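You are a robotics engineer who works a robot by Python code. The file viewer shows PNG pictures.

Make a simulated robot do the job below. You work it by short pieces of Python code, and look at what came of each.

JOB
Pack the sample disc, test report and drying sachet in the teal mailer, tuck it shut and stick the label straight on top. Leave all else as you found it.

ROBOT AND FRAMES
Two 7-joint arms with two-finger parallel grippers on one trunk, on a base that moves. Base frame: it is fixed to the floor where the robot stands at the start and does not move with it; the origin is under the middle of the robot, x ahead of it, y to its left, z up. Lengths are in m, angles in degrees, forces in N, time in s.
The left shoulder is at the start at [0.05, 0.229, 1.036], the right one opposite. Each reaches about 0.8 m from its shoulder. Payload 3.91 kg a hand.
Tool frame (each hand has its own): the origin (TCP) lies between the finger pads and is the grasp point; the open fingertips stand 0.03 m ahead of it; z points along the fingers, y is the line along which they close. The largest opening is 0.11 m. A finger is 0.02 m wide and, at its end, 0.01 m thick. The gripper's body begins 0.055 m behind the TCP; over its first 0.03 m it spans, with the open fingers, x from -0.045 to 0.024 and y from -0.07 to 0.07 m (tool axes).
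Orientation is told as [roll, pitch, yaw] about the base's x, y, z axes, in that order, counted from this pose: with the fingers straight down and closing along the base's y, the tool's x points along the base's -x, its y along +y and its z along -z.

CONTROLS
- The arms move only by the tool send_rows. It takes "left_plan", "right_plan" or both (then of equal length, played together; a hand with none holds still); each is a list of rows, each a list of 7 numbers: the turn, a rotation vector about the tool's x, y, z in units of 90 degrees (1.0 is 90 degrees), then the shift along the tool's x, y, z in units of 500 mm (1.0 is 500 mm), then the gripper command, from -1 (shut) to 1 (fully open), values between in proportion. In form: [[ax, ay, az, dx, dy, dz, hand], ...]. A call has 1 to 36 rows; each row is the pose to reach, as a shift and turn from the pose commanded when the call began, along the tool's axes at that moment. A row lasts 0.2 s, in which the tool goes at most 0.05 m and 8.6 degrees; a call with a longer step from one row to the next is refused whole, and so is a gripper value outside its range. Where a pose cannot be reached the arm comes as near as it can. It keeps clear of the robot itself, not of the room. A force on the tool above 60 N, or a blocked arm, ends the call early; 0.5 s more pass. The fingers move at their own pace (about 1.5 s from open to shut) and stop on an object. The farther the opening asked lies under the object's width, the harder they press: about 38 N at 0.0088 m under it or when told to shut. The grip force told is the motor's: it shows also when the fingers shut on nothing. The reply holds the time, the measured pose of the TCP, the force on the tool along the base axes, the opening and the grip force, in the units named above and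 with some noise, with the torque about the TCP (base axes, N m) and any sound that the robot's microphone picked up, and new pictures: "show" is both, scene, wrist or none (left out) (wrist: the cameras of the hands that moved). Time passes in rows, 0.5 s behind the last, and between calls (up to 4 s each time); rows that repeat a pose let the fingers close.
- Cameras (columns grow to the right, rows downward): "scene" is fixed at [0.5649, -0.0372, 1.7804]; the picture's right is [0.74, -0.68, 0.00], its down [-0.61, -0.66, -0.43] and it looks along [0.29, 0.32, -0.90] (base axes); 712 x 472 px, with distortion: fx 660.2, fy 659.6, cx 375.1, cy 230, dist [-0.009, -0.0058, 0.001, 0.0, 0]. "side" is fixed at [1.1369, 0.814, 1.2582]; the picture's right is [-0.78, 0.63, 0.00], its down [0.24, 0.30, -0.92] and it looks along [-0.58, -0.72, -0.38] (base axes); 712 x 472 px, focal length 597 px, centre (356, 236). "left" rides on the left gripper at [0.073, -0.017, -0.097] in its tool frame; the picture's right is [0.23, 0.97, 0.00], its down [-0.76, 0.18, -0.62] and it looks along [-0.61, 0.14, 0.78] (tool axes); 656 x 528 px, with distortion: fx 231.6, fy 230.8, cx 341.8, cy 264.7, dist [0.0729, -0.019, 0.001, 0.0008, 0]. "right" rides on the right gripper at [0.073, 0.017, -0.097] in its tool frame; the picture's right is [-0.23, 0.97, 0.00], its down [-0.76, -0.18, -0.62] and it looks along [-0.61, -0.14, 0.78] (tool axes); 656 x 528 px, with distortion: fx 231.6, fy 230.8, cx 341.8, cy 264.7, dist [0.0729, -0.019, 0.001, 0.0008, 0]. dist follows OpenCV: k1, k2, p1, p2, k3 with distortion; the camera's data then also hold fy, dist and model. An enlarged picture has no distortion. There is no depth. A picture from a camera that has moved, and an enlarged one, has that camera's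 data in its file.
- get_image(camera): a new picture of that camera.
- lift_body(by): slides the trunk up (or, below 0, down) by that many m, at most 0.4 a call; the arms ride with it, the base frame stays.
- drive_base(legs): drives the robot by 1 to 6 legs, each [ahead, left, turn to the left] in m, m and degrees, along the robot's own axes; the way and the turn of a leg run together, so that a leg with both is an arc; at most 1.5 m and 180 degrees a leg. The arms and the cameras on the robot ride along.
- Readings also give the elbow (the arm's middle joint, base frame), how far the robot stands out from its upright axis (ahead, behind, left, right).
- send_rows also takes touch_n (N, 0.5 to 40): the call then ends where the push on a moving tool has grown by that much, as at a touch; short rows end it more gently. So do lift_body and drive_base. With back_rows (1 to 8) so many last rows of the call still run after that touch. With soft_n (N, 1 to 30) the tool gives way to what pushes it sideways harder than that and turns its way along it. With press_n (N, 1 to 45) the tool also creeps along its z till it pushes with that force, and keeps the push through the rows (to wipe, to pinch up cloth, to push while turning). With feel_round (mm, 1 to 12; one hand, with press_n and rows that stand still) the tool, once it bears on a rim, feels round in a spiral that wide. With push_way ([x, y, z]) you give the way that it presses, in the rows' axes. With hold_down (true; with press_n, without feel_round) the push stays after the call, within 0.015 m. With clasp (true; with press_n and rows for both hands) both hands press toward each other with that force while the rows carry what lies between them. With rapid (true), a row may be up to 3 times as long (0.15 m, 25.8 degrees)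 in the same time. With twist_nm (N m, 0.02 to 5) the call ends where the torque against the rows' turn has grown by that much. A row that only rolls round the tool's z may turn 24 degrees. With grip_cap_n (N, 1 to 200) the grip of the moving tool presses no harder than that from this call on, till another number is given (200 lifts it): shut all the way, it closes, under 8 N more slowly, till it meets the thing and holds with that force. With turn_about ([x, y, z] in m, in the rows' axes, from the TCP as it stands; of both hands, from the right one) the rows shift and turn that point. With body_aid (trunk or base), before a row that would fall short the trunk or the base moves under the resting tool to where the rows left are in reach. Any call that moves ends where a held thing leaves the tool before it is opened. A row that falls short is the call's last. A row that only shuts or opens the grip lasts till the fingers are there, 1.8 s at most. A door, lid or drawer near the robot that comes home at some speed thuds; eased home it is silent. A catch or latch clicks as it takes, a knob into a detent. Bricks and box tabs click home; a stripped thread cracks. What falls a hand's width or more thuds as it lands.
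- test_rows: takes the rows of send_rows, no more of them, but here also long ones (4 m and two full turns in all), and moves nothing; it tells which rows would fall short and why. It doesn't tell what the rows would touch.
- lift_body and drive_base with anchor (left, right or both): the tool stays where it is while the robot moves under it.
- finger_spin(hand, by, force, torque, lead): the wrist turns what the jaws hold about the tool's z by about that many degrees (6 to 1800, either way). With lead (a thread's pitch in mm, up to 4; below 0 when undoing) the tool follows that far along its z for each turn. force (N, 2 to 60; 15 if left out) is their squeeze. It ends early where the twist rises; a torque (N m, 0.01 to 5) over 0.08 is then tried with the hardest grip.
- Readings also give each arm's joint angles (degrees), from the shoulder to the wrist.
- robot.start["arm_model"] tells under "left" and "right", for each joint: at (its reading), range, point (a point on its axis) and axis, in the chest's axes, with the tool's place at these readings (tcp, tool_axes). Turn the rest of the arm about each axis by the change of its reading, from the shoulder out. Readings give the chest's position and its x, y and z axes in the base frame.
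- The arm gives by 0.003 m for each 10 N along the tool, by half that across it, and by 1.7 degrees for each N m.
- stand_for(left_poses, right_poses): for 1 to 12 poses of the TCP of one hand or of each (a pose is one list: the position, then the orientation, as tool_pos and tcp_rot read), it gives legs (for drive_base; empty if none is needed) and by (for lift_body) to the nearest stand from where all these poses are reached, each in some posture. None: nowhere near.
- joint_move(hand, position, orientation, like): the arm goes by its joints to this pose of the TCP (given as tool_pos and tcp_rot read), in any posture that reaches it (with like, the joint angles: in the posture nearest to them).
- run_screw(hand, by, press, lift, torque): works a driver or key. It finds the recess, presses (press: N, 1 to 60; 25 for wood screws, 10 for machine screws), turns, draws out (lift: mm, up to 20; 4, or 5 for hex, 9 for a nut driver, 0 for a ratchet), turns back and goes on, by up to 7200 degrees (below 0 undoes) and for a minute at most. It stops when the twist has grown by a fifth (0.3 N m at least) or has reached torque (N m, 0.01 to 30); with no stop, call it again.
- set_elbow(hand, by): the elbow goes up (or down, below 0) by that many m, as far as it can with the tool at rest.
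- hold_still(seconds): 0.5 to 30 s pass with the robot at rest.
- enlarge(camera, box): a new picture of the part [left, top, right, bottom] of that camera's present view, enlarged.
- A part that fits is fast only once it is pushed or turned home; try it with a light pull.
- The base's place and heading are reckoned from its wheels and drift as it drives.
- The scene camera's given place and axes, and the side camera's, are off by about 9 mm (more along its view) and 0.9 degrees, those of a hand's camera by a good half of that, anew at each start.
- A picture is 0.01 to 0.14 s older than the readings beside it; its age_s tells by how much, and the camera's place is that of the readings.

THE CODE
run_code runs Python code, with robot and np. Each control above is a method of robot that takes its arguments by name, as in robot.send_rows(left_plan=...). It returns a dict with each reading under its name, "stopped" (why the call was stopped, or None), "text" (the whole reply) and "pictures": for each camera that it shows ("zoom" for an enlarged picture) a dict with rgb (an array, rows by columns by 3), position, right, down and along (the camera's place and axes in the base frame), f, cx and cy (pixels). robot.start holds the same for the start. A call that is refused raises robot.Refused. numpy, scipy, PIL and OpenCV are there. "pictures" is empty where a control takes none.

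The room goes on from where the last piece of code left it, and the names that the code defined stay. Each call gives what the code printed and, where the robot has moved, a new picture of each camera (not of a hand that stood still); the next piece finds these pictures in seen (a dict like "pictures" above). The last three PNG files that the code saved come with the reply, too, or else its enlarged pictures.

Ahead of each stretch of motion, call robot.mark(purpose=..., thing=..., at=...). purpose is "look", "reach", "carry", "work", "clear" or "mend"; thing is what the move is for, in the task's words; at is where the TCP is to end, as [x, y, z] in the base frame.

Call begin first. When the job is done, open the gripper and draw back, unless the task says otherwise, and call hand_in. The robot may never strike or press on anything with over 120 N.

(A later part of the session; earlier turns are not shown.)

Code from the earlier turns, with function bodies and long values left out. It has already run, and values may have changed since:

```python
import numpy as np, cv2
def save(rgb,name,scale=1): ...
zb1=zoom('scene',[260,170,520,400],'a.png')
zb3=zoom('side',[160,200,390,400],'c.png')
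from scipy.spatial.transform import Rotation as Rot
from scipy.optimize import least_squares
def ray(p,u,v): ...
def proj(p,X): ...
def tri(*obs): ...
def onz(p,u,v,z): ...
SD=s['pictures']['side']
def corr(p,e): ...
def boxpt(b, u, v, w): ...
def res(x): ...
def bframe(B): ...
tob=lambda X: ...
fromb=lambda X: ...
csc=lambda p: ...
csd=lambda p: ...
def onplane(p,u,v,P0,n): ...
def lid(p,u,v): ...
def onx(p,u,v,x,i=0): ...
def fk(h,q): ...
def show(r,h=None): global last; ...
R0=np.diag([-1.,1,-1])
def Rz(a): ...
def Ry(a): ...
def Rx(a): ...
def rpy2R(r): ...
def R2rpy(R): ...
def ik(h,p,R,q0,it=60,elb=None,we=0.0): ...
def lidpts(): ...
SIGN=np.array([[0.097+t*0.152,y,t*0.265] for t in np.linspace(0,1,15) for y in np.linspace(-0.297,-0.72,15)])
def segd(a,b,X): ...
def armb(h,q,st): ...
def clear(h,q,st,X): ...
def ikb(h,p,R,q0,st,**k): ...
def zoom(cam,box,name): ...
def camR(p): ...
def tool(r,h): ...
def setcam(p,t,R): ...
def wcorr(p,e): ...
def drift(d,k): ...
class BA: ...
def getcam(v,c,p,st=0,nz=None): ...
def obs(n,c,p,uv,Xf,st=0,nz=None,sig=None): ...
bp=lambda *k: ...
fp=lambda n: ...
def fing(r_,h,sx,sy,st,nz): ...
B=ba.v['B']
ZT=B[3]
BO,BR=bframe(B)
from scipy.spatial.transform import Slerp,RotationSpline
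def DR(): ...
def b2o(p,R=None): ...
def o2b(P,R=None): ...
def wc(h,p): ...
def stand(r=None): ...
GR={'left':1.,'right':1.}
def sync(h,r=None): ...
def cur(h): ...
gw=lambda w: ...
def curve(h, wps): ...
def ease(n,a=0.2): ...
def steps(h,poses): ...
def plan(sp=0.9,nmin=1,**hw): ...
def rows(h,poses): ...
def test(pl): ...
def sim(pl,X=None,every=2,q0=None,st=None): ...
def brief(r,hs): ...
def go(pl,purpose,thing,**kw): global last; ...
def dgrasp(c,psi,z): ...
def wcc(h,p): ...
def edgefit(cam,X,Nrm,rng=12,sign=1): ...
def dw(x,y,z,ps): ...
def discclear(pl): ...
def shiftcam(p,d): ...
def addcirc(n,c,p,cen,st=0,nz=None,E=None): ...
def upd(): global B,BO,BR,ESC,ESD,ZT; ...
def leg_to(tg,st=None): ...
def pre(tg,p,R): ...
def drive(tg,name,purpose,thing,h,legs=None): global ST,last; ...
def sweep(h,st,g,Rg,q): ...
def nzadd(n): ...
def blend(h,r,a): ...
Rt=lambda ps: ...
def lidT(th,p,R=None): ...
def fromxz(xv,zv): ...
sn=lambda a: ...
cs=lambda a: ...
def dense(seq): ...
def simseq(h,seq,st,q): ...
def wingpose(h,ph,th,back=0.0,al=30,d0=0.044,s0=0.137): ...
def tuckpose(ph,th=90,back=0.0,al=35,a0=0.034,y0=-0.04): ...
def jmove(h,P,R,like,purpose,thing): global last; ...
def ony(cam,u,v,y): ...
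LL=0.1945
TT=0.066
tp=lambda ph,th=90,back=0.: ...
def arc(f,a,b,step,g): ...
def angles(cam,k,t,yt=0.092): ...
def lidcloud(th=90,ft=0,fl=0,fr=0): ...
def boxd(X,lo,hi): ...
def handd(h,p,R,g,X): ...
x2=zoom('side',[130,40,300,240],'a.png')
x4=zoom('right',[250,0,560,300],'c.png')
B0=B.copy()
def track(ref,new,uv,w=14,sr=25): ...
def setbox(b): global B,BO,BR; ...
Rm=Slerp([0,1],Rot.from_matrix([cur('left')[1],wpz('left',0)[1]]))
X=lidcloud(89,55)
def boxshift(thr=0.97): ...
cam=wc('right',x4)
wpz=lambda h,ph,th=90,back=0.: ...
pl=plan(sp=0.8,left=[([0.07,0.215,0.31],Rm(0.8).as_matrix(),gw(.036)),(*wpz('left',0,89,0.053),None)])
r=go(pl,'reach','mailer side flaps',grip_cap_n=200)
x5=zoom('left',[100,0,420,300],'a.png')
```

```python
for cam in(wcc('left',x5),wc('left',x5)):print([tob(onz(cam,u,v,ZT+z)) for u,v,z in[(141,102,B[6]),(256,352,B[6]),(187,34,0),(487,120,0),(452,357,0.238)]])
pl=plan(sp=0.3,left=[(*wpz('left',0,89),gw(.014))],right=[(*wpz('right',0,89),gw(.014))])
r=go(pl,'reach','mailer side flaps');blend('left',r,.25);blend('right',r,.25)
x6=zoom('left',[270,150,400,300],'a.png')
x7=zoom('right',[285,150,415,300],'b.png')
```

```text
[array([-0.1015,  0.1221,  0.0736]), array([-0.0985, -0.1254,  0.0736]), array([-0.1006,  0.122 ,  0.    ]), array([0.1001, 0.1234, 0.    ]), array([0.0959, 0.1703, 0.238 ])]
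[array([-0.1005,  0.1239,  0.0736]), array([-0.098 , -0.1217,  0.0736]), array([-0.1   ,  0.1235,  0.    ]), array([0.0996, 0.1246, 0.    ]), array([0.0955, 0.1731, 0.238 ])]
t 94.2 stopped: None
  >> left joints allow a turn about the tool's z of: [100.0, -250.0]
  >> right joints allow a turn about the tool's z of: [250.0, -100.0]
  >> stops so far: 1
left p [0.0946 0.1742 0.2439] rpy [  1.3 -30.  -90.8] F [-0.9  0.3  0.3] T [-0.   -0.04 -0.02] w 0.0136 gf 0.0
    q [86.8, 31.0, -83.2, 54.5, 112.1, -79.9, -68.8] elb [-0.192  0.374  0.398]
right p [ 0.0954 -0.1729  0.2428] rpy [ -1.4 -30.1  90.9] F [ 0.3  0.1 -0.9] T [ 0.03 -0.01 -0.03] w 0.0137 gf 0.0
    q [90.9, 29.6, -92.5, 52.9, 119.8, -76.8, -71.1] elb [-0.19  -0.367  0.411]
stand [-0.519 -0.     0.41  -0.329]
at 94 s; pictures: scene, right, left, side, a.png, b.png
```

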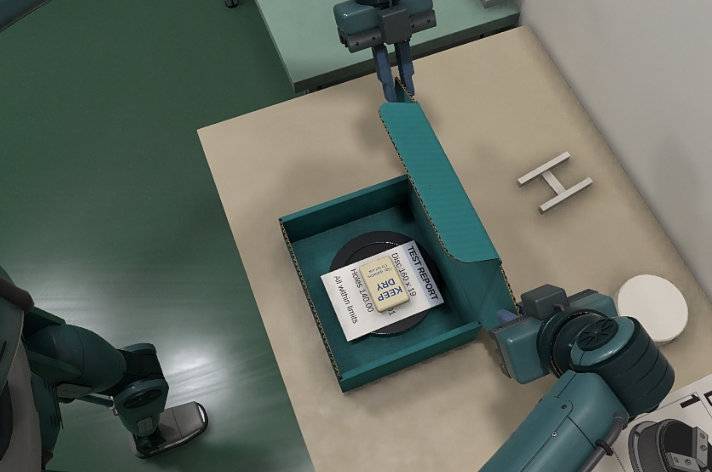

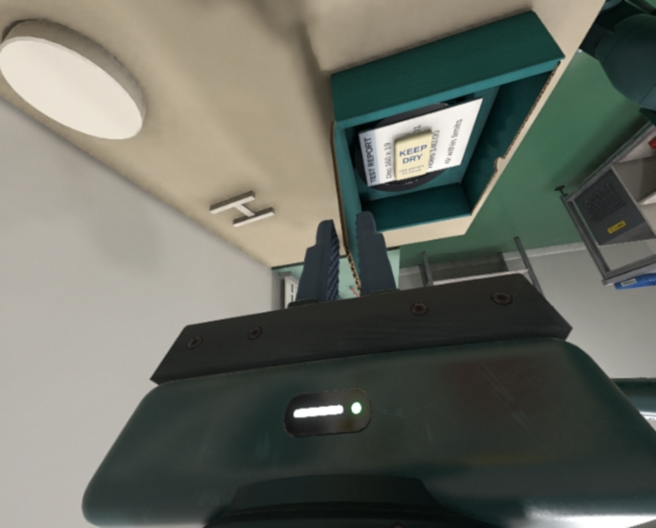

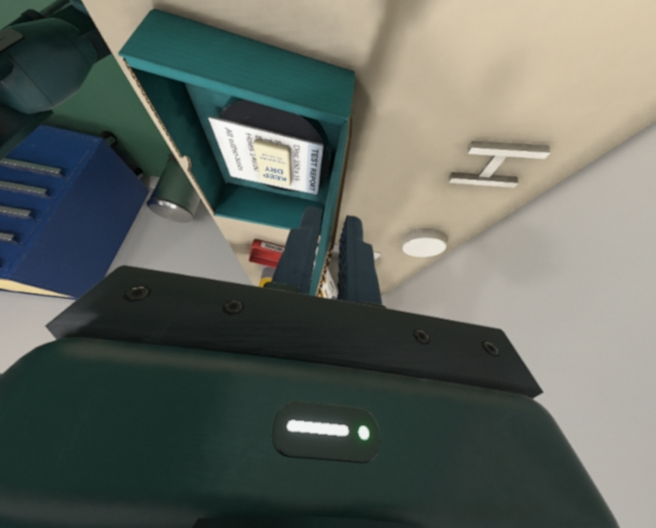

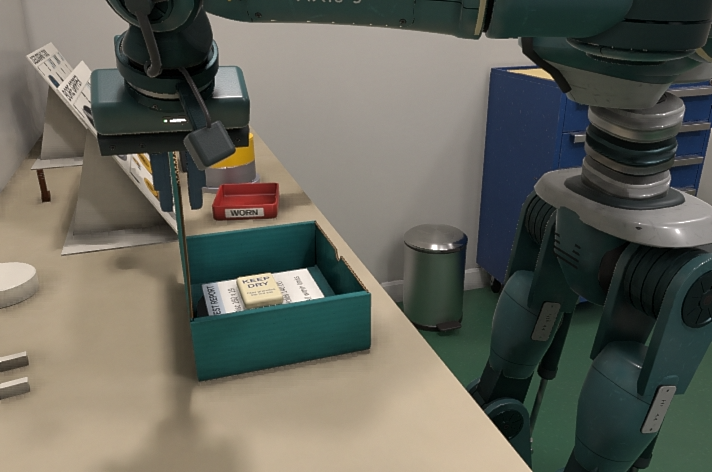

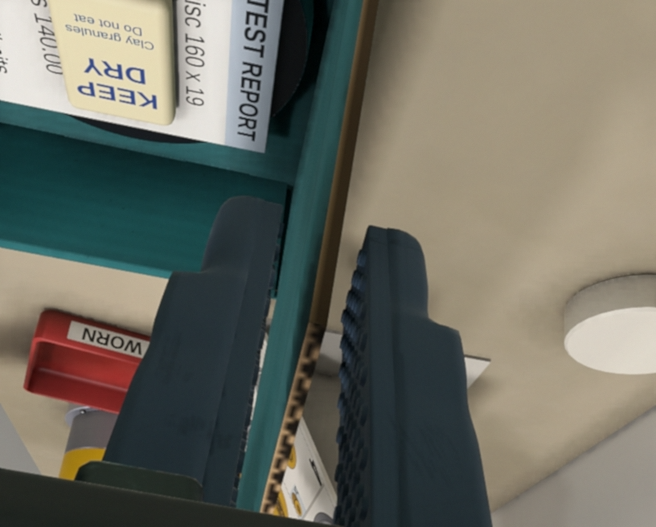

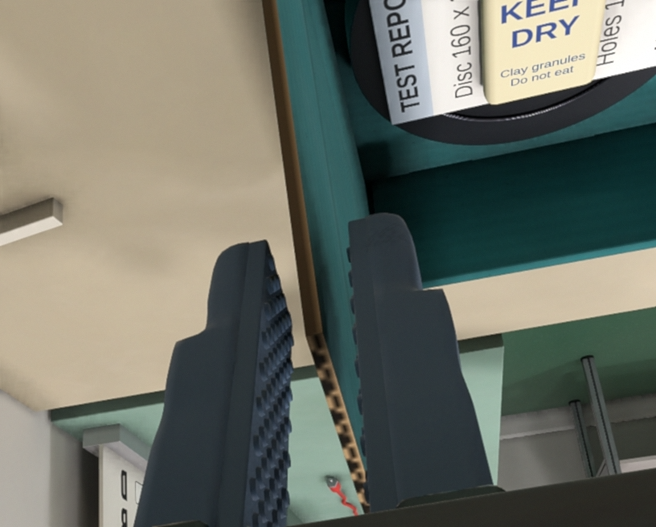

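```python
HS=('left','right')
r=go({h:[(*wpz(h,0,89),-1)] for h in HS},'reach','mailer side flaps',grip_cap_n=22)
pl={h:arc(lambda a:wpz(h,a,89),0,92,5.5,-1) for h in HS}
pl2={h:pl[h]+arc(lambda a:wpz(h,92,a),89,33,5,-1) for h in HS};sim(pl2,X=[SIGN],every=6);test(pl2)
r=go(pl,'work','mailer side flaps')
```

```text
t 95.0 stopped: None
  >> left joints allow a turn about the tool's z of: [100.0, -250.0]
  >> right joints allow a turn about the tool's z of: [250.0, -100.0]
  >> stops so far: 1
left p [0.0961 0.1737 0.2432] rpy [  1.4 -30.1 -90.4] F [ 1.3 -0.5  0.9] T [-0.06 -0.07  0.13] w 0.0023 gf 37.7
    q [86.7, 31.1, -83.1, 54.7, 111.9, -79.6, -68.3] elb [-0.192  0.373  0.394]
right p [ 0.0965 -0.1742  0.2422] rpy [ -1.1 -29.7  90.7] F [-1.6  0.2  1. ] T [0.04 0.04 0.06] w 0.0024 gf 37.6
    q [91.0, 29.3, -92.6, 52.4, 119.5, -77.3, -71.2] elb [-0.191 -0.365  0.413]
stand [-0.519 -0.     0.41  -0.329]
left 0 [0.093 0.173 0.243] [ 87.  32. -83.  57. 112. -78. -65.] 0.0 elb [-0.19  0.38  0.4 ] [0.488]
left 6 [0.065 0.165 0.242] [ 89.  43. -89.  83.  99. -61. -22.] 0.0 elb [-0.23  0.43  0.4 ] [0.489]
left 12 [0.042 0.141 0.242] [ 94.  43. -96. 100.  75. -60.  34.] 0.0 elb [-0.23  0.42  0.42] [0.449]
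left 18 [0.035 0.113 0.242] [ 95.  33. -97. 101.  64. -74.  73.] 0.0 elb [-0.2   0.38  0.43] [0.396]
left 24 [-0.021  0.11   0.208] [  89.   37. -106.  122.   28.  -80.  101.] 0.0 elb [-0.21  0.4   0.4 ] [0.417]
left 30 [-0.072  0.11   0.132] [  71.   29. -125.  118.  -24. -100.  121.] 0.0 elb [-0.21  0.36  0.31] [0.419]
left 32 [-0.077  0.11   0.114] [  67.   27. -128.  113.  -32. -103.  124.] 0.0 elb [-0.21  0.35  0.29] [0.415]
right 0 [ 0.093 -0.173  0.243] [ 91.  31. -93.  56. 119. -75. -68.] 0.0 elb [-0.19 -0.37  0.41] [0.106]
right 6 [ 0.065 -0.165  0.242] [  96.   42. -101.   83.  107.  -56.  -24.] 0.0 elb [-0.23 -0.42  0.43] [0.141]
right 12 [ 0.042 -0.141  0.242] [ 105.   40. -111.   99.   81.  -51.   36.] 0.0 elb [-0.23 -0.42  0.47] [0.196]
right 18 [ 0.035 -0.113  0.242] [ 106.   30. -112.  100.   71.  -64.   77.] 0.0 elb [-0.2  -0.37  0.48] [0.244]
right 24 [-0.021 -0.11   0.208] [ 102.   31. -120.  121.   32.  -74.  111.] 0.0 elb [-0.2  -0.38  0.46] [0.284]
right 30 [-0.072 -0.11   0.132] [  81.   21. -137.  118.  -15. -104.  133.] 0.0 elb [-0.18 -0.33  0.35] [0.284]
right 32 [-0.077 -0.11   0.114] [  77.   18. -139.  113.  -21. -108.  135.] 0.0 elb [-0.18 -0.31  0.33] [0.278]
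33 rows: every row is in reach
t 99.3 stopped: None
  >> left joints allow a turn about the tool's z of: [250.0, -170.0]
  >> right joints allow a turn about the tool's z of: [100.0, -250.0]
  >> stops so far: 1
left p [0.0347 0.1108 0.2425] rpy [  0.2 -31.2   2. ] F [ 0.6 -0.2  1.7] T [-0.01 -0.18 -0.12] w 0.0023 gf 22.4
    q [94.5, 32.3, -96.8, 100.1, 62.8, -75.4, 75.0] elb [-0.193  0.377  0.43 ]
right p [ 0.0346 -0.1106  0.2428] rpy [  0.3 -31.1  -2. ] F [0.9 0.7 2.3] T [ 0.01 -0.2   0.12] w 0.0024 gf 23.3
    q [105.1, 29.4, -110.3, 99.6, 69.6, -66.0, 78.7] elb [-0.2   -0.366  0.476]
stand [-0.519  0.     0.41  -0.329]
at 99 s; pictures: scene, right, left, side
```

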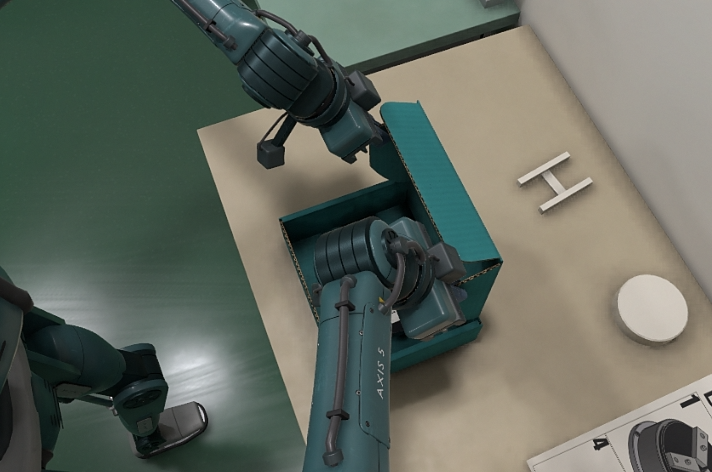

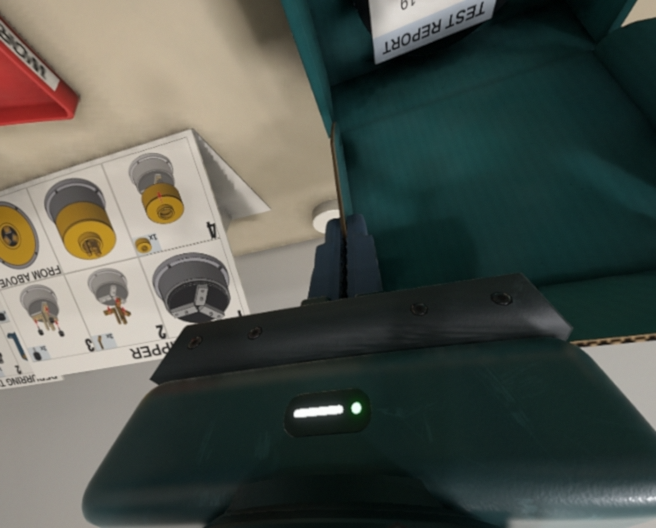

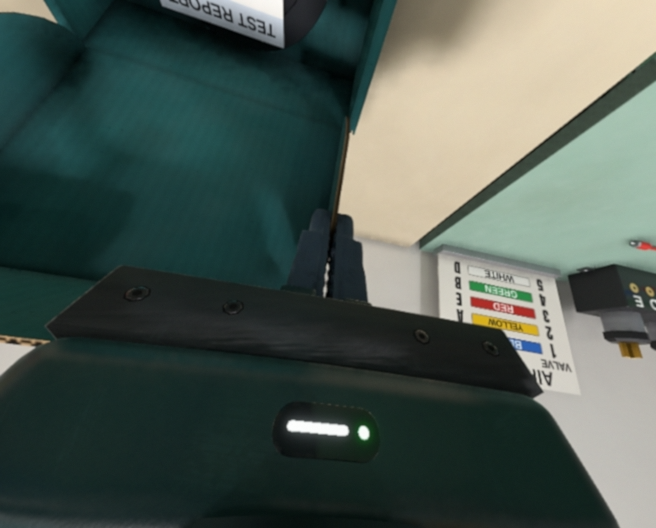

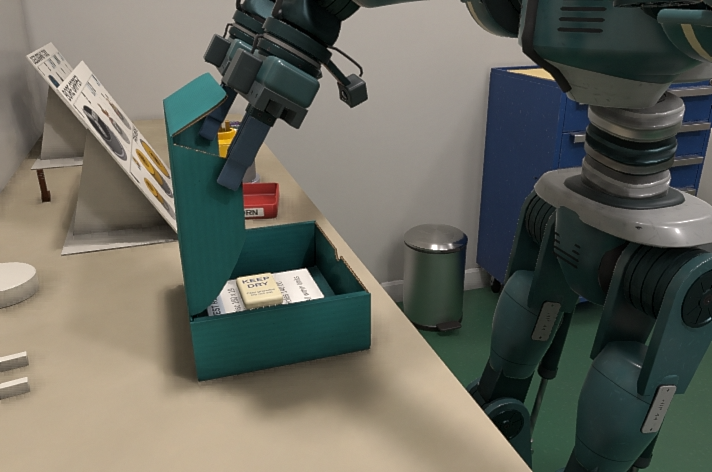

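```python
p,R=cur('left')
print([((ony(csd(SD),u,v,0.11-0.019)-p)@R).round(3) for u,v in[(368,96),(352,108),(338,86),(364,80)]])
pl={h:arc(lambda a:wpz(h,92+(89-a)/41,a),89,48,4.5,-1) for h in HS}
r=go(pl,'work','mailer lid')
y1=zoom('left',[270,20,430,240],'a.png')
y2=zoom('right',[255,20,415,240],'b.png')
```

```text
[array([ 0.098, -0.014, -0.116]), array([ 0.089, -0.015, -0.097]), array([ 0.064, -0.016, -0.11 ]), array([ 0.086, -0.015, -0.128])]
t 101.9 stopped: None
  >> left joints allow a turn about the tool's z of: [320.0, -130.0]
  >> right joints allow a turn about the tool's z of: [130.0, -320.0]
  >> stops so far: 1
left p [-0.06    0.109   0.1589] rpy [ -6.3 -72.6   8.2] F [1.9 1.4 1.8] T [ 0.06 -0.24  0.  ] w 0.0023 gf 22.9
    q [75.9, 32.2, -118.3, 123.7, -10.9, -95.1, 116.1] elb [-0.205  0.377  0.331]
right p [-0.0616 -0.1098  0.1591] rpy [  6.2 -72.4  -7.8] F [-0.2 -1.1  2.8] T [-0.07 -0.36  0.13] w 0.0024 gf 23.1
    q [84.5, 27.1, -127.4, 123.6, -5.5, -95.6, 124.7] elb [-0.191 -0.357  0.373]
stand [-0.518  0.     0.41  -0.324]
at 102 s; pictures: scene, right, left, side, a.png, b.png
```

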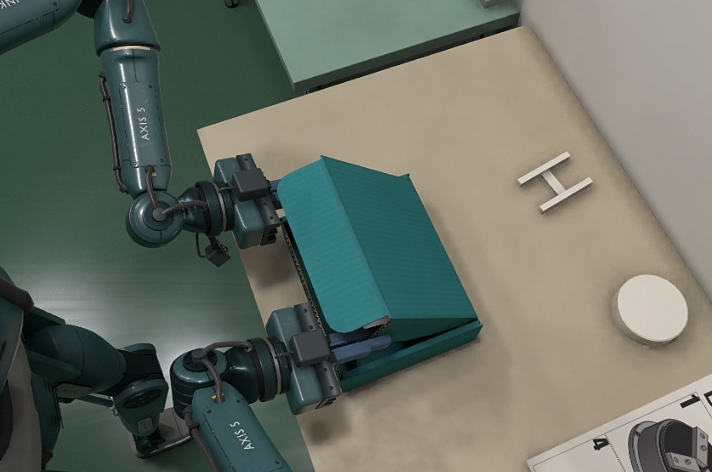

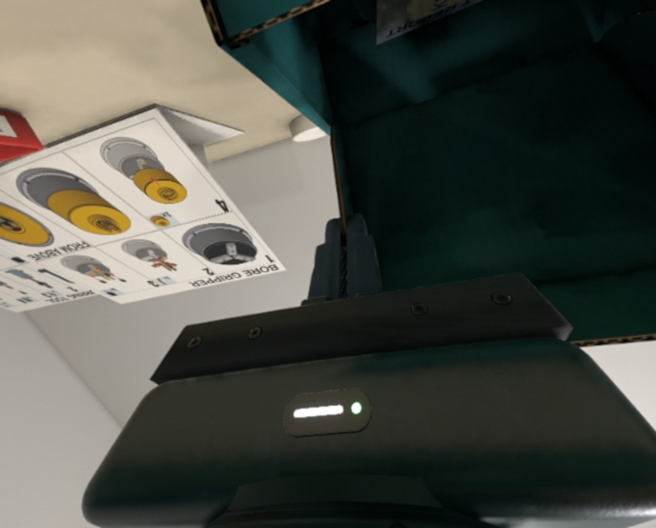

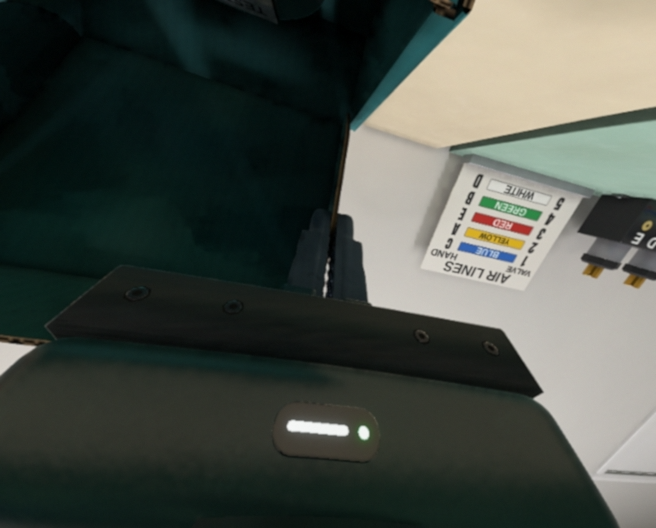

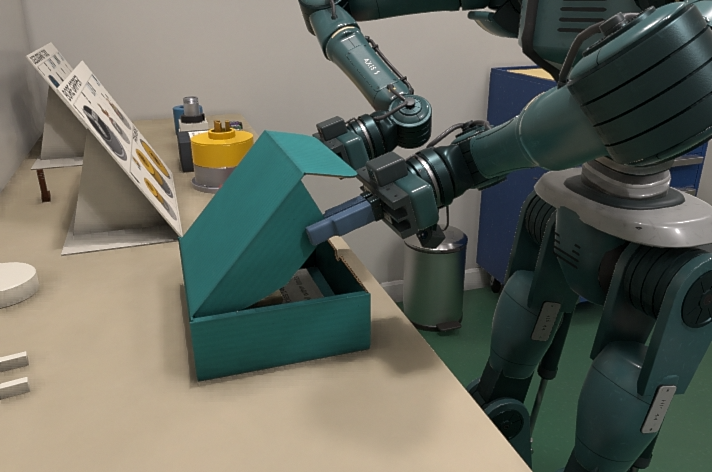

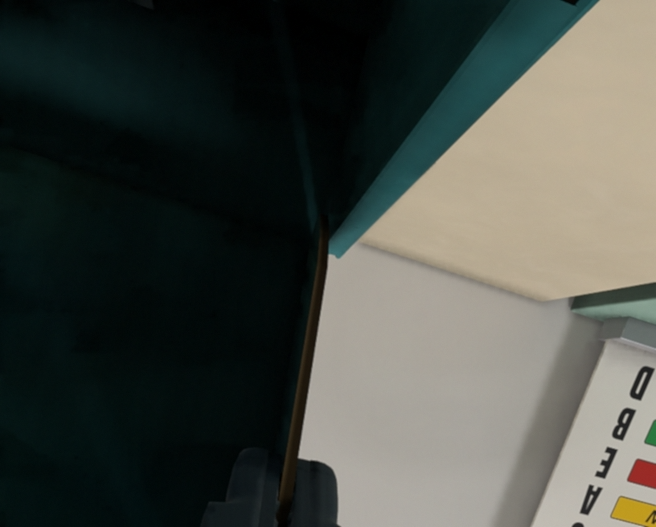

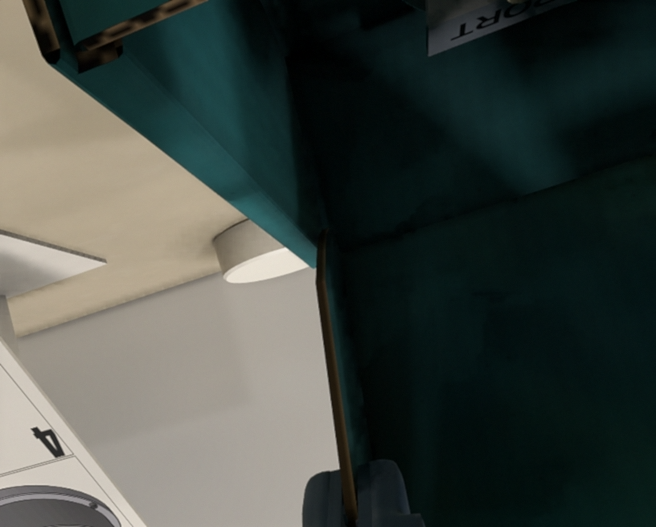

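```python
pl={h:arc(lambda a:wpz(h,93,a),48,30,4,-1) for h in HS};test(pl)
r=go(pl,'work','mailer lid')
y1=zoom('side',[170,150,450,390],'a.png')
def toppose(th,off=0.,s_=0.177,y=0.045):
    return lidT(th,[0.0014+off,y,s_])+[0.0095,0,0.03],R0
p,R=cur('left');sl=Slerp([0,1],Rot.from_matrix([R,R0]));S=lambda t:sl(t).as_matrix()
sv=GR['left'];GR['left']=gw(.02)
plL=plan(sp=0.9,left=[(p-R[:,2]*0.05+[0,0.003,0.004],R,None),([-0.155,0.105,0.16],S(0.25),gw(.01)),([-0.125,0.075,0.225],S(0.65),-1),(toppose(30,0.015)[0]+[-0.007,0,0.004],R0,None)])
GR['left']=sv
X=lidcloud(30,59,92,92)
for p_,R_,g in plL['left']:print(p_.round(3),handd('left',p_,R_,g,X))
sim(plL,X=[X],every=3);test(plL)
```

```text
6 rows: every row is in reach
t 103.7 stopped: None
  >> left joints allow a turn about the tool's z of: [310.0, -60.0]
  >> right joints allow a turn about the tool's z of: [60.0, -310.0]
  >> stops so far: 1
left p [-0.0794  0.1096  0.1052] rpy [-99.7 -87.5 101.3] F [ 2.7 -1.5  1.5] T [ 0.13 -0.22 -0.12] w 0.0023 gf 22.5
    q [60.1, 28.2, -122.1, 109.7, -40.1, -102.2, 121.4] elb [-0.23   0.358  0.258]
right p [-0.0809 -0.1105  0.1075] rpy [ 98.7 -87.6 -99.8] F [-3.   1.8  1.2] T [-0.13 -0.21  0.18] w 0.0024 gf 23.2
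    q [65.2, 25.0, -128.5, 109.7, -35.6, -104.7, 125.7] elb [-0.214 -0.352  0.276]
stand [-0.519 -0.     0.409 -0.329]
[-0.104  0.11   0.106] [0.009 0.03  0.103]
[-0.129  0.111  0.109] [0.019 0.055 0.116]
[-0.142  0.11   0.12 ] [0.012 0.066 0.118]
[-0.151  0.108  0.14 ] [0.    0.077 0.12 ]
[-0.155  0.105  0.159] [0.006 0.088 0.123]
[-0.153  0.101  0.176] [0.015 0.096 0.127]
[-0.149  0.095  0.194] [0.028 0.106 0.134]
[-0.141  0.088  0.21 ] [0.038 0.117 0.143]
[-0.133  0.081  0.222] [0.044 0.126 0.151]
[-0.123  0.074  0.225] [0.044 0.128 0.155]
[-0.109  0.067  0.225] [0.036 0.12  0.154]
[-0.09   0.06   0.223] [0.026 0.111 0.149]
[-0.07   0.053  0.219] [0.018 0.103 0.139]
[-0.054  0.048  0.214] [0.015 0.098 0.13 ]
[-0.044  0.045  0.21 ] [0.016 0.094 0.125]
left 0 [-0.104  0.11   0.106] [  59.   29. -123.  113.  -42. -106.  120.] 0.0 elb [-0.23  0.36  0.25] [0.023]
left 3 [-0.151  0.108  0.14 ] [  60.   32. -120.  132.  -30. -109.  111.] 0.0 elb [-0.24  0.38  0.27] [0.059]
left 6 [-0.149  0.095  0.194] [  67.   34.  -97.  142.   11. -107.  101.] 0.0 elb [-0.22  0.38  0.3 ] [0.088]
left 9 [-0.123  0.074  0.225] [  72.   31.  -77.  130.   50. -104.   91.] 0.0 elb [-0.2   0.37  0.33] [0.107]
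left 12 [-0.07   0.053  0.219] [  74.   23.  -72.  103.   70. -102.   75.] 0.0 elb [-0.18  0.33  0.34] [0.081]
left 14 [-0.044  0.045  0.21 ] [  75.   19.  -72.   89.   75. -103.   67.] 0.0 elb [-0.18  0.31  0.34] [0.075]
15 rows: every row is in reach
at 104 s; pictures: scene, right, left, side, a.png
```

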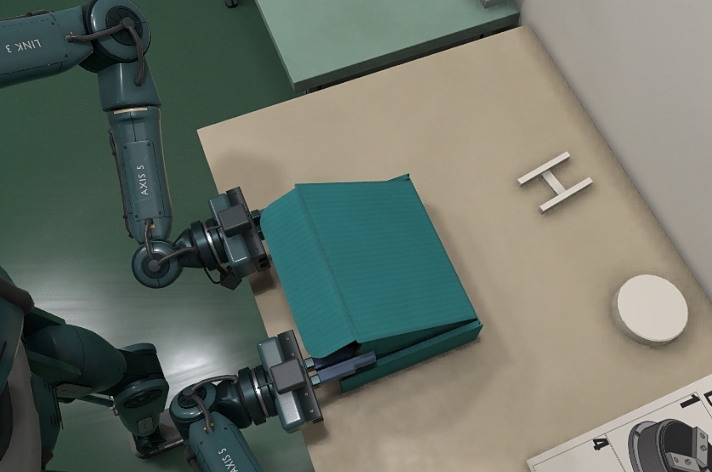

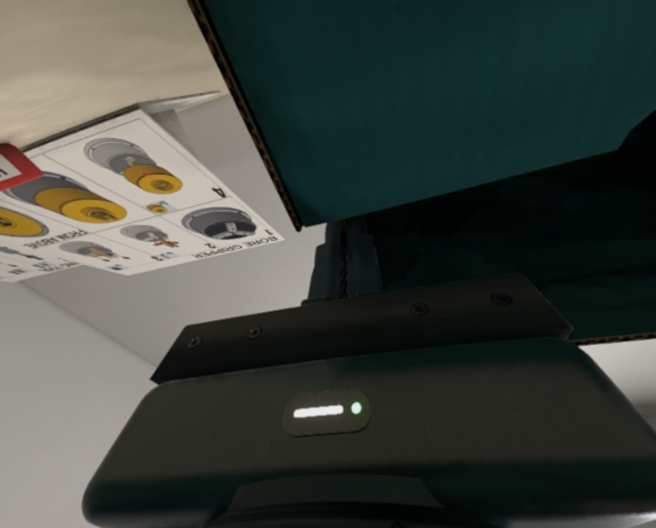

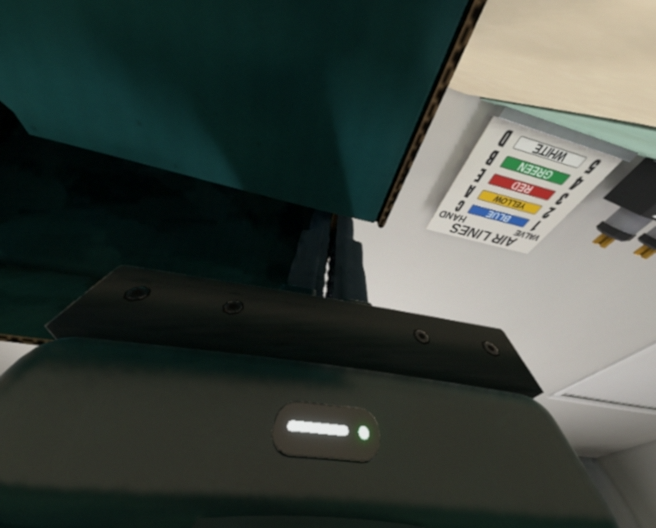

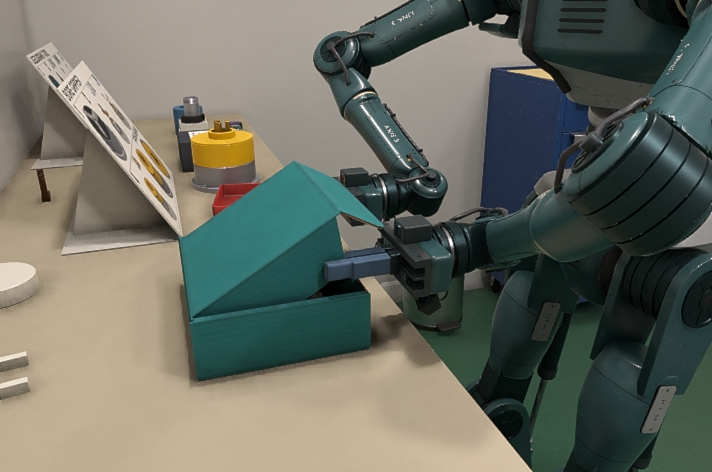

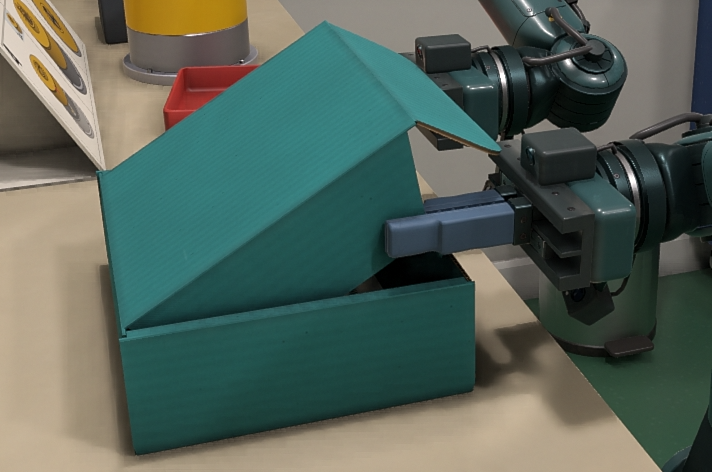

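```python
angles(csd(y1),(416,122),(500,152))
sv=GR['left'];GR['left']=gw(.018)
plL=plan(sp=0.9,left=[(p-R[:,2]*0.042+[0,0.003,0.002],R,None),([-0.13,0.15,0.135],S(0.2),gw(.01)),([-0.10,0.145,0.21],S(0.6),-1),([-0.065,0.09,0.228],S(0.85),-1),(toppose(30,0.012)[0]+[-0.006,0,0.003],R0,None)])
GR['left']=sv
for p_,R_,g in plL['left']:print(p_.round(3),handd('left',p_,R_,g,X))
sim(plL,X=[X],every=3);test(plL)
```

```text
K [-0.0692  0.112   0.1724] T [-0.1265  0.092   0.1397] L 0.1952 Tlen 0.066 theta 30.6 fold 60.3
[-0.104  0.11   0.106] [0.009 0.031 0.103]
[-0.122  0.112  0.108] [0.017 0.048 0.112]
[-0.127  0.128  0.116] [0.018 0.051 0.108]
[-0.13   0.148  0.13 ] [0.025 0.054 0.105]
[-0.129  0.15   0.145] [0.026 0.059 0.101]
[-0.125  0.149  0.162] [0.026 0.064 0.1  ]
[-0.118  0.148  0.18 ] [0.026 0.075 0.104]
[-0.11   0.147  0.196] [0.027 0.089 0.113]
[-0.101  0.145  0.209] [0.028 0.1   0.123]
[-0.091  0.137  0.217] [0.024 0.106 0.133]
[-0.079  0.117  0.224] [0.024 0.109 0.14 ]
[-0.067  0.093  0.228] [0.026 0.11  0.142]
[-0.057  0.073  0.223] [0.023 0.106 0.137]
[-0.049  0.056  0.214] [0.018 0.097 0.128]
[-0.044  0.045  0.206] [0.013 0.091 0.122]
left 0 [-0.104  0.11   0.106] [  59.   28. -123.  113.  -42. -106.  120.] 0.0 elb [-0.23  0.36  0.25] [0.023]
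left 3 [-0.13   0.148  0.13 ] [  65.   41. -122.  131.  -29. -100.  115.] 0.0001 elb [-0.25  0.42  0.29] [0.05]
left 6 [-0.118  0.148  0.18 ] [  78.   47. -108.  141.   13.  -90.  104.] 0.0 elb [-0.25  0.44  0.36] [0.068]
left 9 [-0.091  0.137  0.217] [ 89.  45. -95. 129.  57. -84.  88.] 0.0001 elb [-0.23  0.43  0.4 ] [0.087]
left 12 [-0.057  0.073  0.223] [ 91.  28. -90. 102.  83. -88.  74.] 0.0 elb [-0.18  0.36  0.41] [0.085]
left 14 [-0.044  0.045  0.206] [ 89.  21. -90.  89.  89. -89.  69.] 0.0 elb [-0.17  0.32  0.4 ] [0.072]
15 rows: every row is in reach
at 104 s; pictures: scene, side
```

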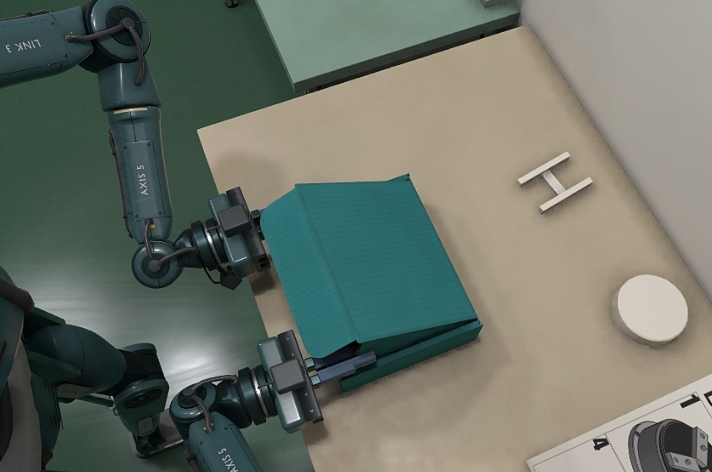

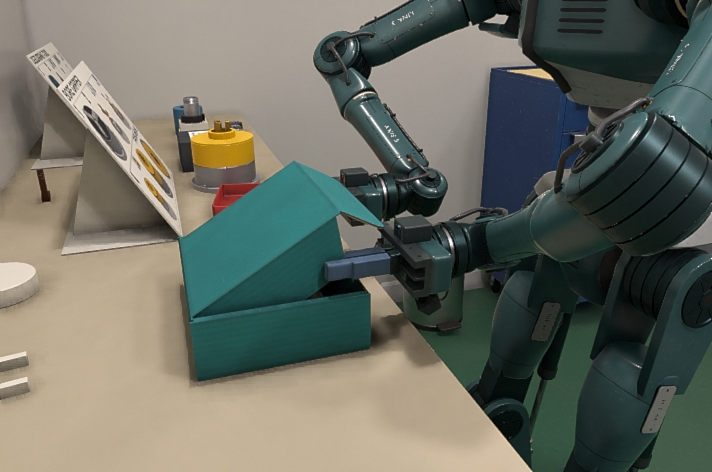

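```python
r=go({'left':[(p,R,gw(.018))]},'clear','mailer side flaps',grip_cap_n=200);brief(r,['right'])
y1=zoom('side',[170,150,450,390],'a.png')
```

```text
t 104.3 stopped: None
  >> left joints allow a turn about the tool's z of: [310.0, -60.0]
  >> stops so far: 1
left p [-0.0806  0.1096  0.1052] rpy [-86.7 -87.2  88.3] F [ 0.  -0.6 -0.8] T [-0.01 -0.03 -0.02] w 0.0184 gf 0.1
    q [60.0, 28.4, -122.0, 110.0, -39.7, -101.9, 121.5] elb [-0.228  0.359  0.259]
stand [-0.519 -0.     0.409 -0.324]
t 104.3 stopped: None
  >> left joints allow a turn about the tool's z of: [310.0, -60.0]
  >> stops so far: 1
right p [-0.081  -0.1102  0.1075] rpy [ 98.1 -87.8 -99.4] F [-2.5  1.2  2.5] T [-0.08 -0.23  0.15] w 0.0024 gf 23.7
    q [65.1, 24.8, -128.3, 109.6, -35.4, -104.8, 125.6] elb [-0.214 -0.352  0.276]
stand [-0.519 -0.     0.409 -0.324]
at 104 s; pictures: scene, left, side, a.png
```

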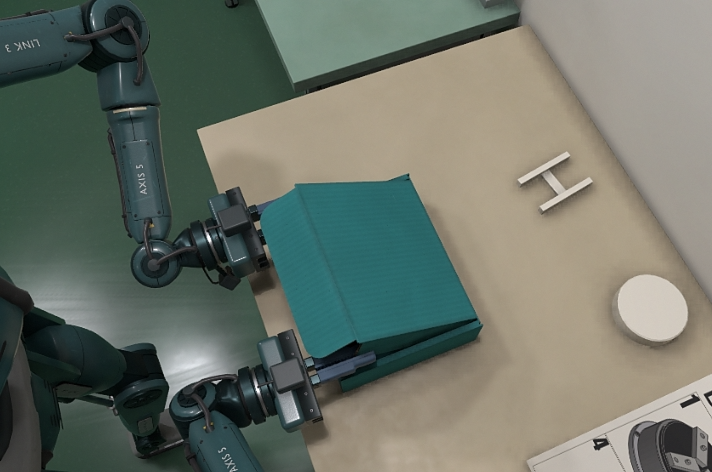

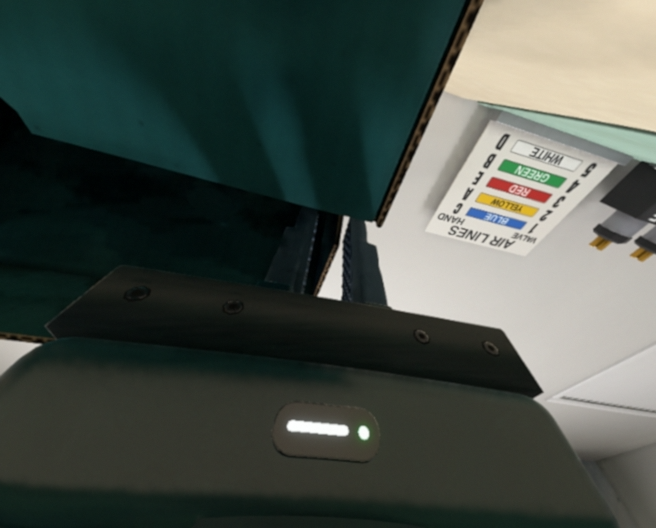

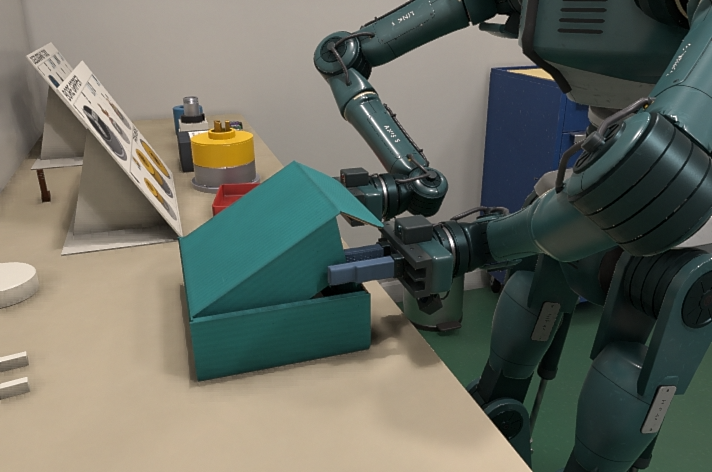

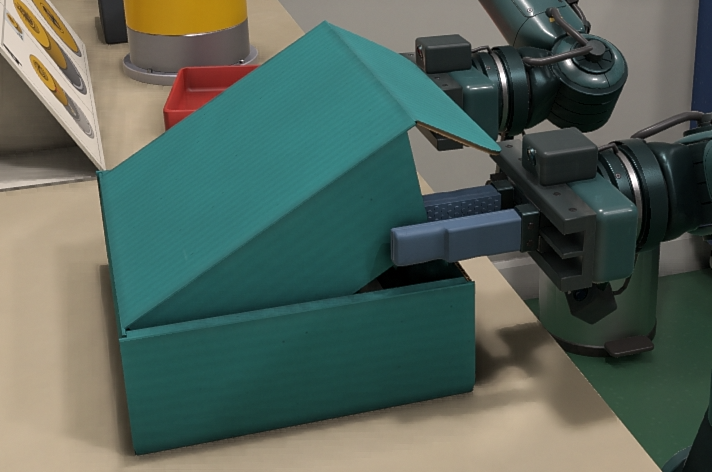

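```python
plL['left']+= [(*toppose(30.6,0.005),-1),(*toppose(30.6,0.0005),-1)]
r=go(plL,'reach','mailer lid');blend('left',r,.15);brief(r,['right'])
y1=zoom('side',[220,110,450,330],'a.png')
RP=Rz(12)@Ry(-75)@R0
def pushpose(th,ph,off=0.,a=0.05,y=-0.055):
    Q=Ry(th-90)@Ry(-ph);nrm=Q@[1,0,0];C=lidT(th,[0,0,LL])+Q@[0.0014+off,y,a]
    cor=np.array([[sx*0.0097,sy*0.008,0.03] for sx in(1,-1) for sy in(1,-1)])@RP.T
    return C-cor[np.argmin(cor@nrm)],RP
pR,RR=cur('right')
sv=GR['right'];GR['right']=gw(.018)
plR=plan(sp=0.8,right=[(pR-RR[:,2]*0.045+[0,0,0.002],RR,None),([-0.172,-0.095,0.135],Slerp([0,1],Rot.from_matrix([RR,RP]))(0.6).as_matrix(),-1),([-0.168,-0.07,0.172],RP,-1),(*pushpose(30,60,0.008),None)])
GR['right']=sv;X=lidcloud(30.6,60,90,90)
for p_,R_,g in plR['right']:print(p_.round(3),handd('right',p_,R_,g,X))
sched=[(30,62),(28.5,68),(27,76),(26,84),(25,92),(24,98),(23,102),(22,103)]
full={'right':plR['right']+[(*pushpose(*a),-1) for a in sched+[(19,103),(17,102)]]};sim(full,X=[SIGN],every=2);test(full)
for th,ph in sched+[(19,103),(17,102)]:print(th,ph,'tip',(lidT(th,[0,0,LL])+Ry(th-90-ph)@[0.0014,0,TT]).round(4),pushpose(th,ph)[0].round(3))
```

```text
t 108.0 stopped: None
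  >> left joints allow a turn about the tool's z of: [240.0, -110.0]
  >> stops so far: 1
left p [-0.0426  0.0446  0.1949] rpy [0.2 0.2 0.3] F [-0.2 -0.1 -0.2] T [-0.06 -0.02  0.01] w 0.0003 gf 29.3
    q [77.5, 19.5, -77.8, 88.6, 78.0, -97.7, 67.5] elb [-0.175  0.312  0.35 ]
stand [-0.519 -0.     0.409 -0.324]
t 108.0 stopped: None
  >> left joints allow a turn about the tool's z of: [240.0, -110.0]
  >> stops so far: 1
right p [-0.081  -0.1101  0.1074] rpy [ 98.  -87.8 -99.1] F [-2.3  1.1  2.2] T [-0.15 -0.17  0.17] w 0.0024 gf 23.2
    q [65.1, 24.8, -128.3, 109.5, -35.4, -104.8, 125.7] elb [-0.215 -0.347  0.278]
stand [-0.519 -0.     0.409 -0.324]
[-0.104 -0.109  0.106] [0.006 0.032 0.105]
[-0.137 -0.107  0.11 ] [0.02  0.065 0.124]
[-0.166 -0.1    0.125] [0.013 0.095 0.142]
[-0.171 -0.088  0.15 ] [0.017 0.102 0.139]
[-0.165 -0.066  0.172] [0.018 0.097 0.13 ]
[-0.145 -0.053  0.171] [0.008 0.075 0.109]
right 0 [-0.104 -0.109  0.106] [  64.   24. -129.  112.  -37. -109.  125.] 0.0 elb [-0.22 -0.34  0.27] [0.297]
right 2 [-0.166 -0.1    0.125] [  64.   26. -133.  127.  -38. -113.  118.] 0.0 elb [-0.22 -0.35  0.27] [0.351]
right 4 [-0.165 -0.066  0.172] [  73.   26. -127.  137.  -24. -105.  111.] 0.0 elb [-0.2  -0.35  0.31] [0.355]
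right 6 [-0.14  -0.053  0.162] [  73.   25. -125.  132.  -22. -101.  112.] 0.0 elb [-0.2  -0.35  0.31] [0.353]
right 8 [-0.136 -0.053  0.142] [  71.   24. -126.  128.  -23.  -99.  113.] 0.0 elb [-0.2  -0.34  0.31] [0.348]
right 10 [-0.126 -0.053  0.127] [  71.   24. -127.  125.  -24.  -96.  115.] 0.0 elb [-0.2  -0.34  0.3 ] [0.334]
right 12 [-0.124 -0.054  0.099] [  68.   23. -128.  120.  -27.  -94.  118.] 0.0 elb [-0.21 -0.34  0.29] [0.321]
right 14 [-0.124 -0.054  0.085] [  67.   23. -129.  118.  -28.  -94.  119.] 0.0 elb [-0.21 -0.34  0.28] [0.317]
right 15 [-0.125 -0.054  0.079] [  66.   22. -130.  117.  -28.  -94.  119.] 0.0001 elb [-0.21 -0.33  0.28] [0.316]
16 rows: every row is in reach
30 62 tip [-0.1264  0.      0.1365] [-0.14  -0.053  0.162]
28.5 68 tip [-0.1239  0.      0.1249] [-0.139 -0.053  0.152]
27 76 tip [-0.1189  0.      0.1124] [-0.136 -0.053  0.142]
26 84 tip [-0.1122  0.      0.103 ] [-0.131 -0.053  0.134]
25 92 tip [-0.1046  0.      0.095 ] [-0.126 -0.053  0.127]
24 98 tip [-0.0984  0.      0.0891] [-0.122 -0.053  0.122]
23 102 tip [-0.0942  0.      0.0845] [-0.124 -0.054  0.099]
22 103 tip [-0.0932  0.      0.0809] [-0.123 -0.054  0.095]
19 103 tip [-0.0934  0.      0.0708] [-0.124 -0.054  0.085]
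17 102 tip [-0.0943  0.      0.0642] [-0.125 -0.054  0.079]
at 108 s; pictures: scene, left, side, a.png
```

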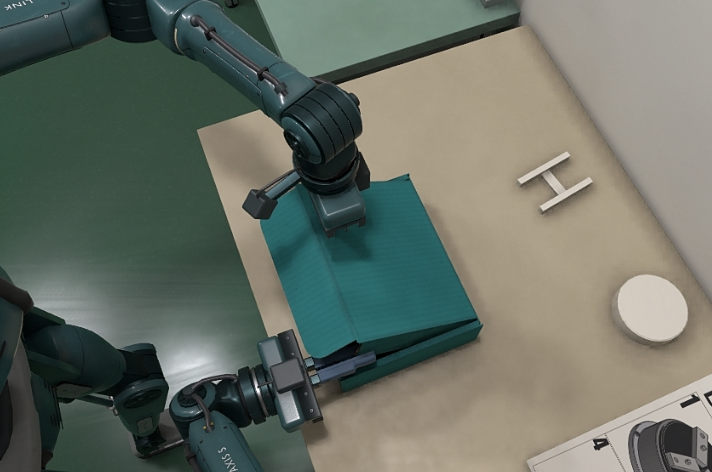

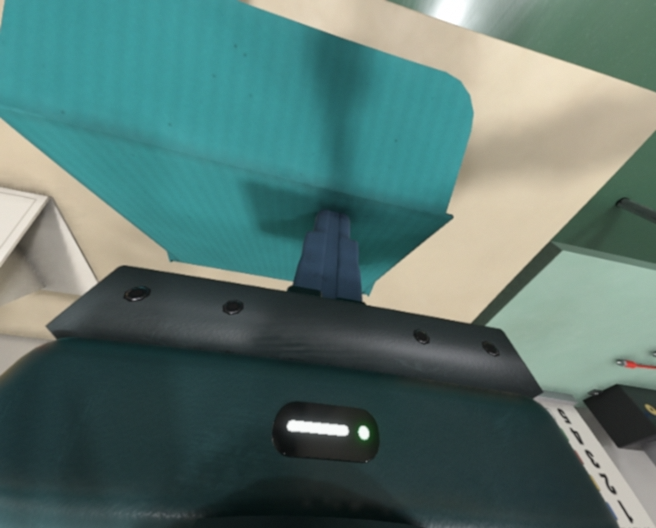

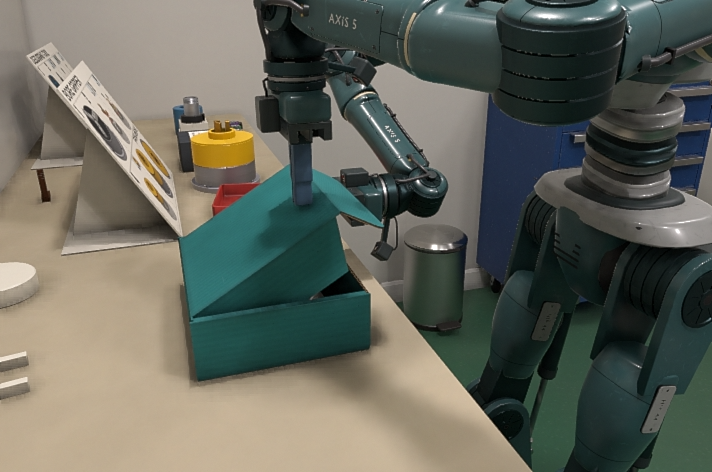

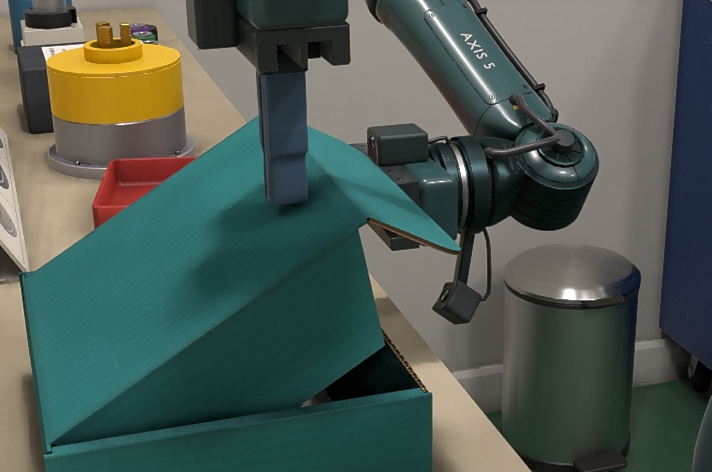

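```python
def pushpose(th,ph,off=0.,a=0.048,y=-0.055):
    RP=Rz(12)@Ry(-90+np.interp(90-ph+th,[10,58],[3,15]))@R0
    Q=Ry(th-90)@Ry(-ph);nrm=Q@[1,0,0];C=lidT(th,[0,0,LL])+Q@[0.0014+off,y,a]
    cor=np.array([[sx*0.0097,sy*0.007,0.03] for sx in(1,-1) for sy in(1,-1)])@RP.T
    return C-cor[np.argmin(cor@nrm)],RP
r=go({'right':[(pR,RR,gw(.018))]},'clear','mailer side flaps',grip_cap_n=200);blend('right',r,.4);brief(r,['left'])
pR,RR=cur('right')
plR=plan(sp=0.8,right=[(pR-RR[:,2]*0.045+[0,0,0.002],RR,None),([-0.174,-0.095,0.135],Slerp([0,1],Rot.from_matrix([RR,RP]))(0.6).as_matrix(),-1),([-0.168,-0.07,0.173],RP,-1),(*pushpose(30.6,60,0.006),None)])
full={'right':plR['right']+[(*pushpose(*a),-1) for a in sched+[(19,103),(17,102)]]};sim(full,X=[SIGN],every=4);test(full)
r=go(plR,'reach','mailer tuck flap');blend('right',r,.3)
y1=zoom('side',[220,110,450,330],'a.png')
```

```text
t 108.6 stopped: None
  >> right joints allow a turn about the tool's z of: [60.0, -310.0]
  >> stops so far: 1
right p [-0.0788 -0.1112  0.1038] rpy [ 86.8 -87.6 -87.9] F [-0.6  0.3  0.4] T [ 0.01 -0.01 -0.01] w 0.018 gf 0.0
    q [65.1, 25.0, -128.2, 109.6, -35.1, -104.4, 125.8] elb [-0.217 -0.347  0.277]
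stand [-0.519 -0.001  0.409 -0.329]
t 108.6 stopped: None
  >> right joints allow a turn about the tool's z of: [60.0, -310.0]
  >> stops so far: 1
left p [-0.0422  0.0448  0.1948] rpy [0.2 0.1 0.3] F [ 0.1 -0.8  0.5] T [-0.02 -0.02  0.  ] w 0.0003 gf 30.0
    q [77.5, 19.6, -77.7, 88.7, 78.0, -97.7, 67.6] elb [-0.175  0.312  0.35 ]
stand [-0.519 -0.001  0.409 -0.329]
right 0 [-0.104 -0.11   0.105] [  64.   25. -129.  112.  -37. -109.  125.] 0.0 elb [-0.22 -0.35  0.27] [0.297]
right 4 [-0.164 -0.065  0.173] [  73.   26. -126.  137.  -24. -105.  110.] 0.0 elb [-0.2  -0.35  0.31] [0.355]
right 8 [-0.136 -0.054  0.141] [  70.   24. -128.  127.  -29. -101.  115.] 0.0 elb [-0.2  -0.34  0.3 ] [0.345]
right 12 [-0.121 -0.054  0.114] [  67.   21. -132.  116.  -38. -101.  120.] 0.0 elb [-0.21 -0.33  0.28] [0.32]
right 15 [-0.123 -0.054  0.093] [  64.   20. -133.  113.  -39. -101.  122.] 0.0001 elb [-0.21 -0.32  0.27] [0.315]
16 rows: every row is in reach
t 110.3 stopped: None
  >> right joints allow a turn about the tool's z of: [120.0, -320.0]
  >> stops so far: 1
right p [-0.1404 -0.0524  0.175 ] rpy [ -0.1 -74.8  12. ] F [-0.3  0.1  0.5] T [0.02 0.01 0.01] w 0.0 gf 29.7
    q [59.1, 31.7, -108.8, 134.1, -27.5, -95.0, 96.0] elb [-0.241 -0.379  0.266]
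stand [-0.519 -0.001  0.409 -0.329]
at 110 s; pictures: scene, right, side, a.png
```

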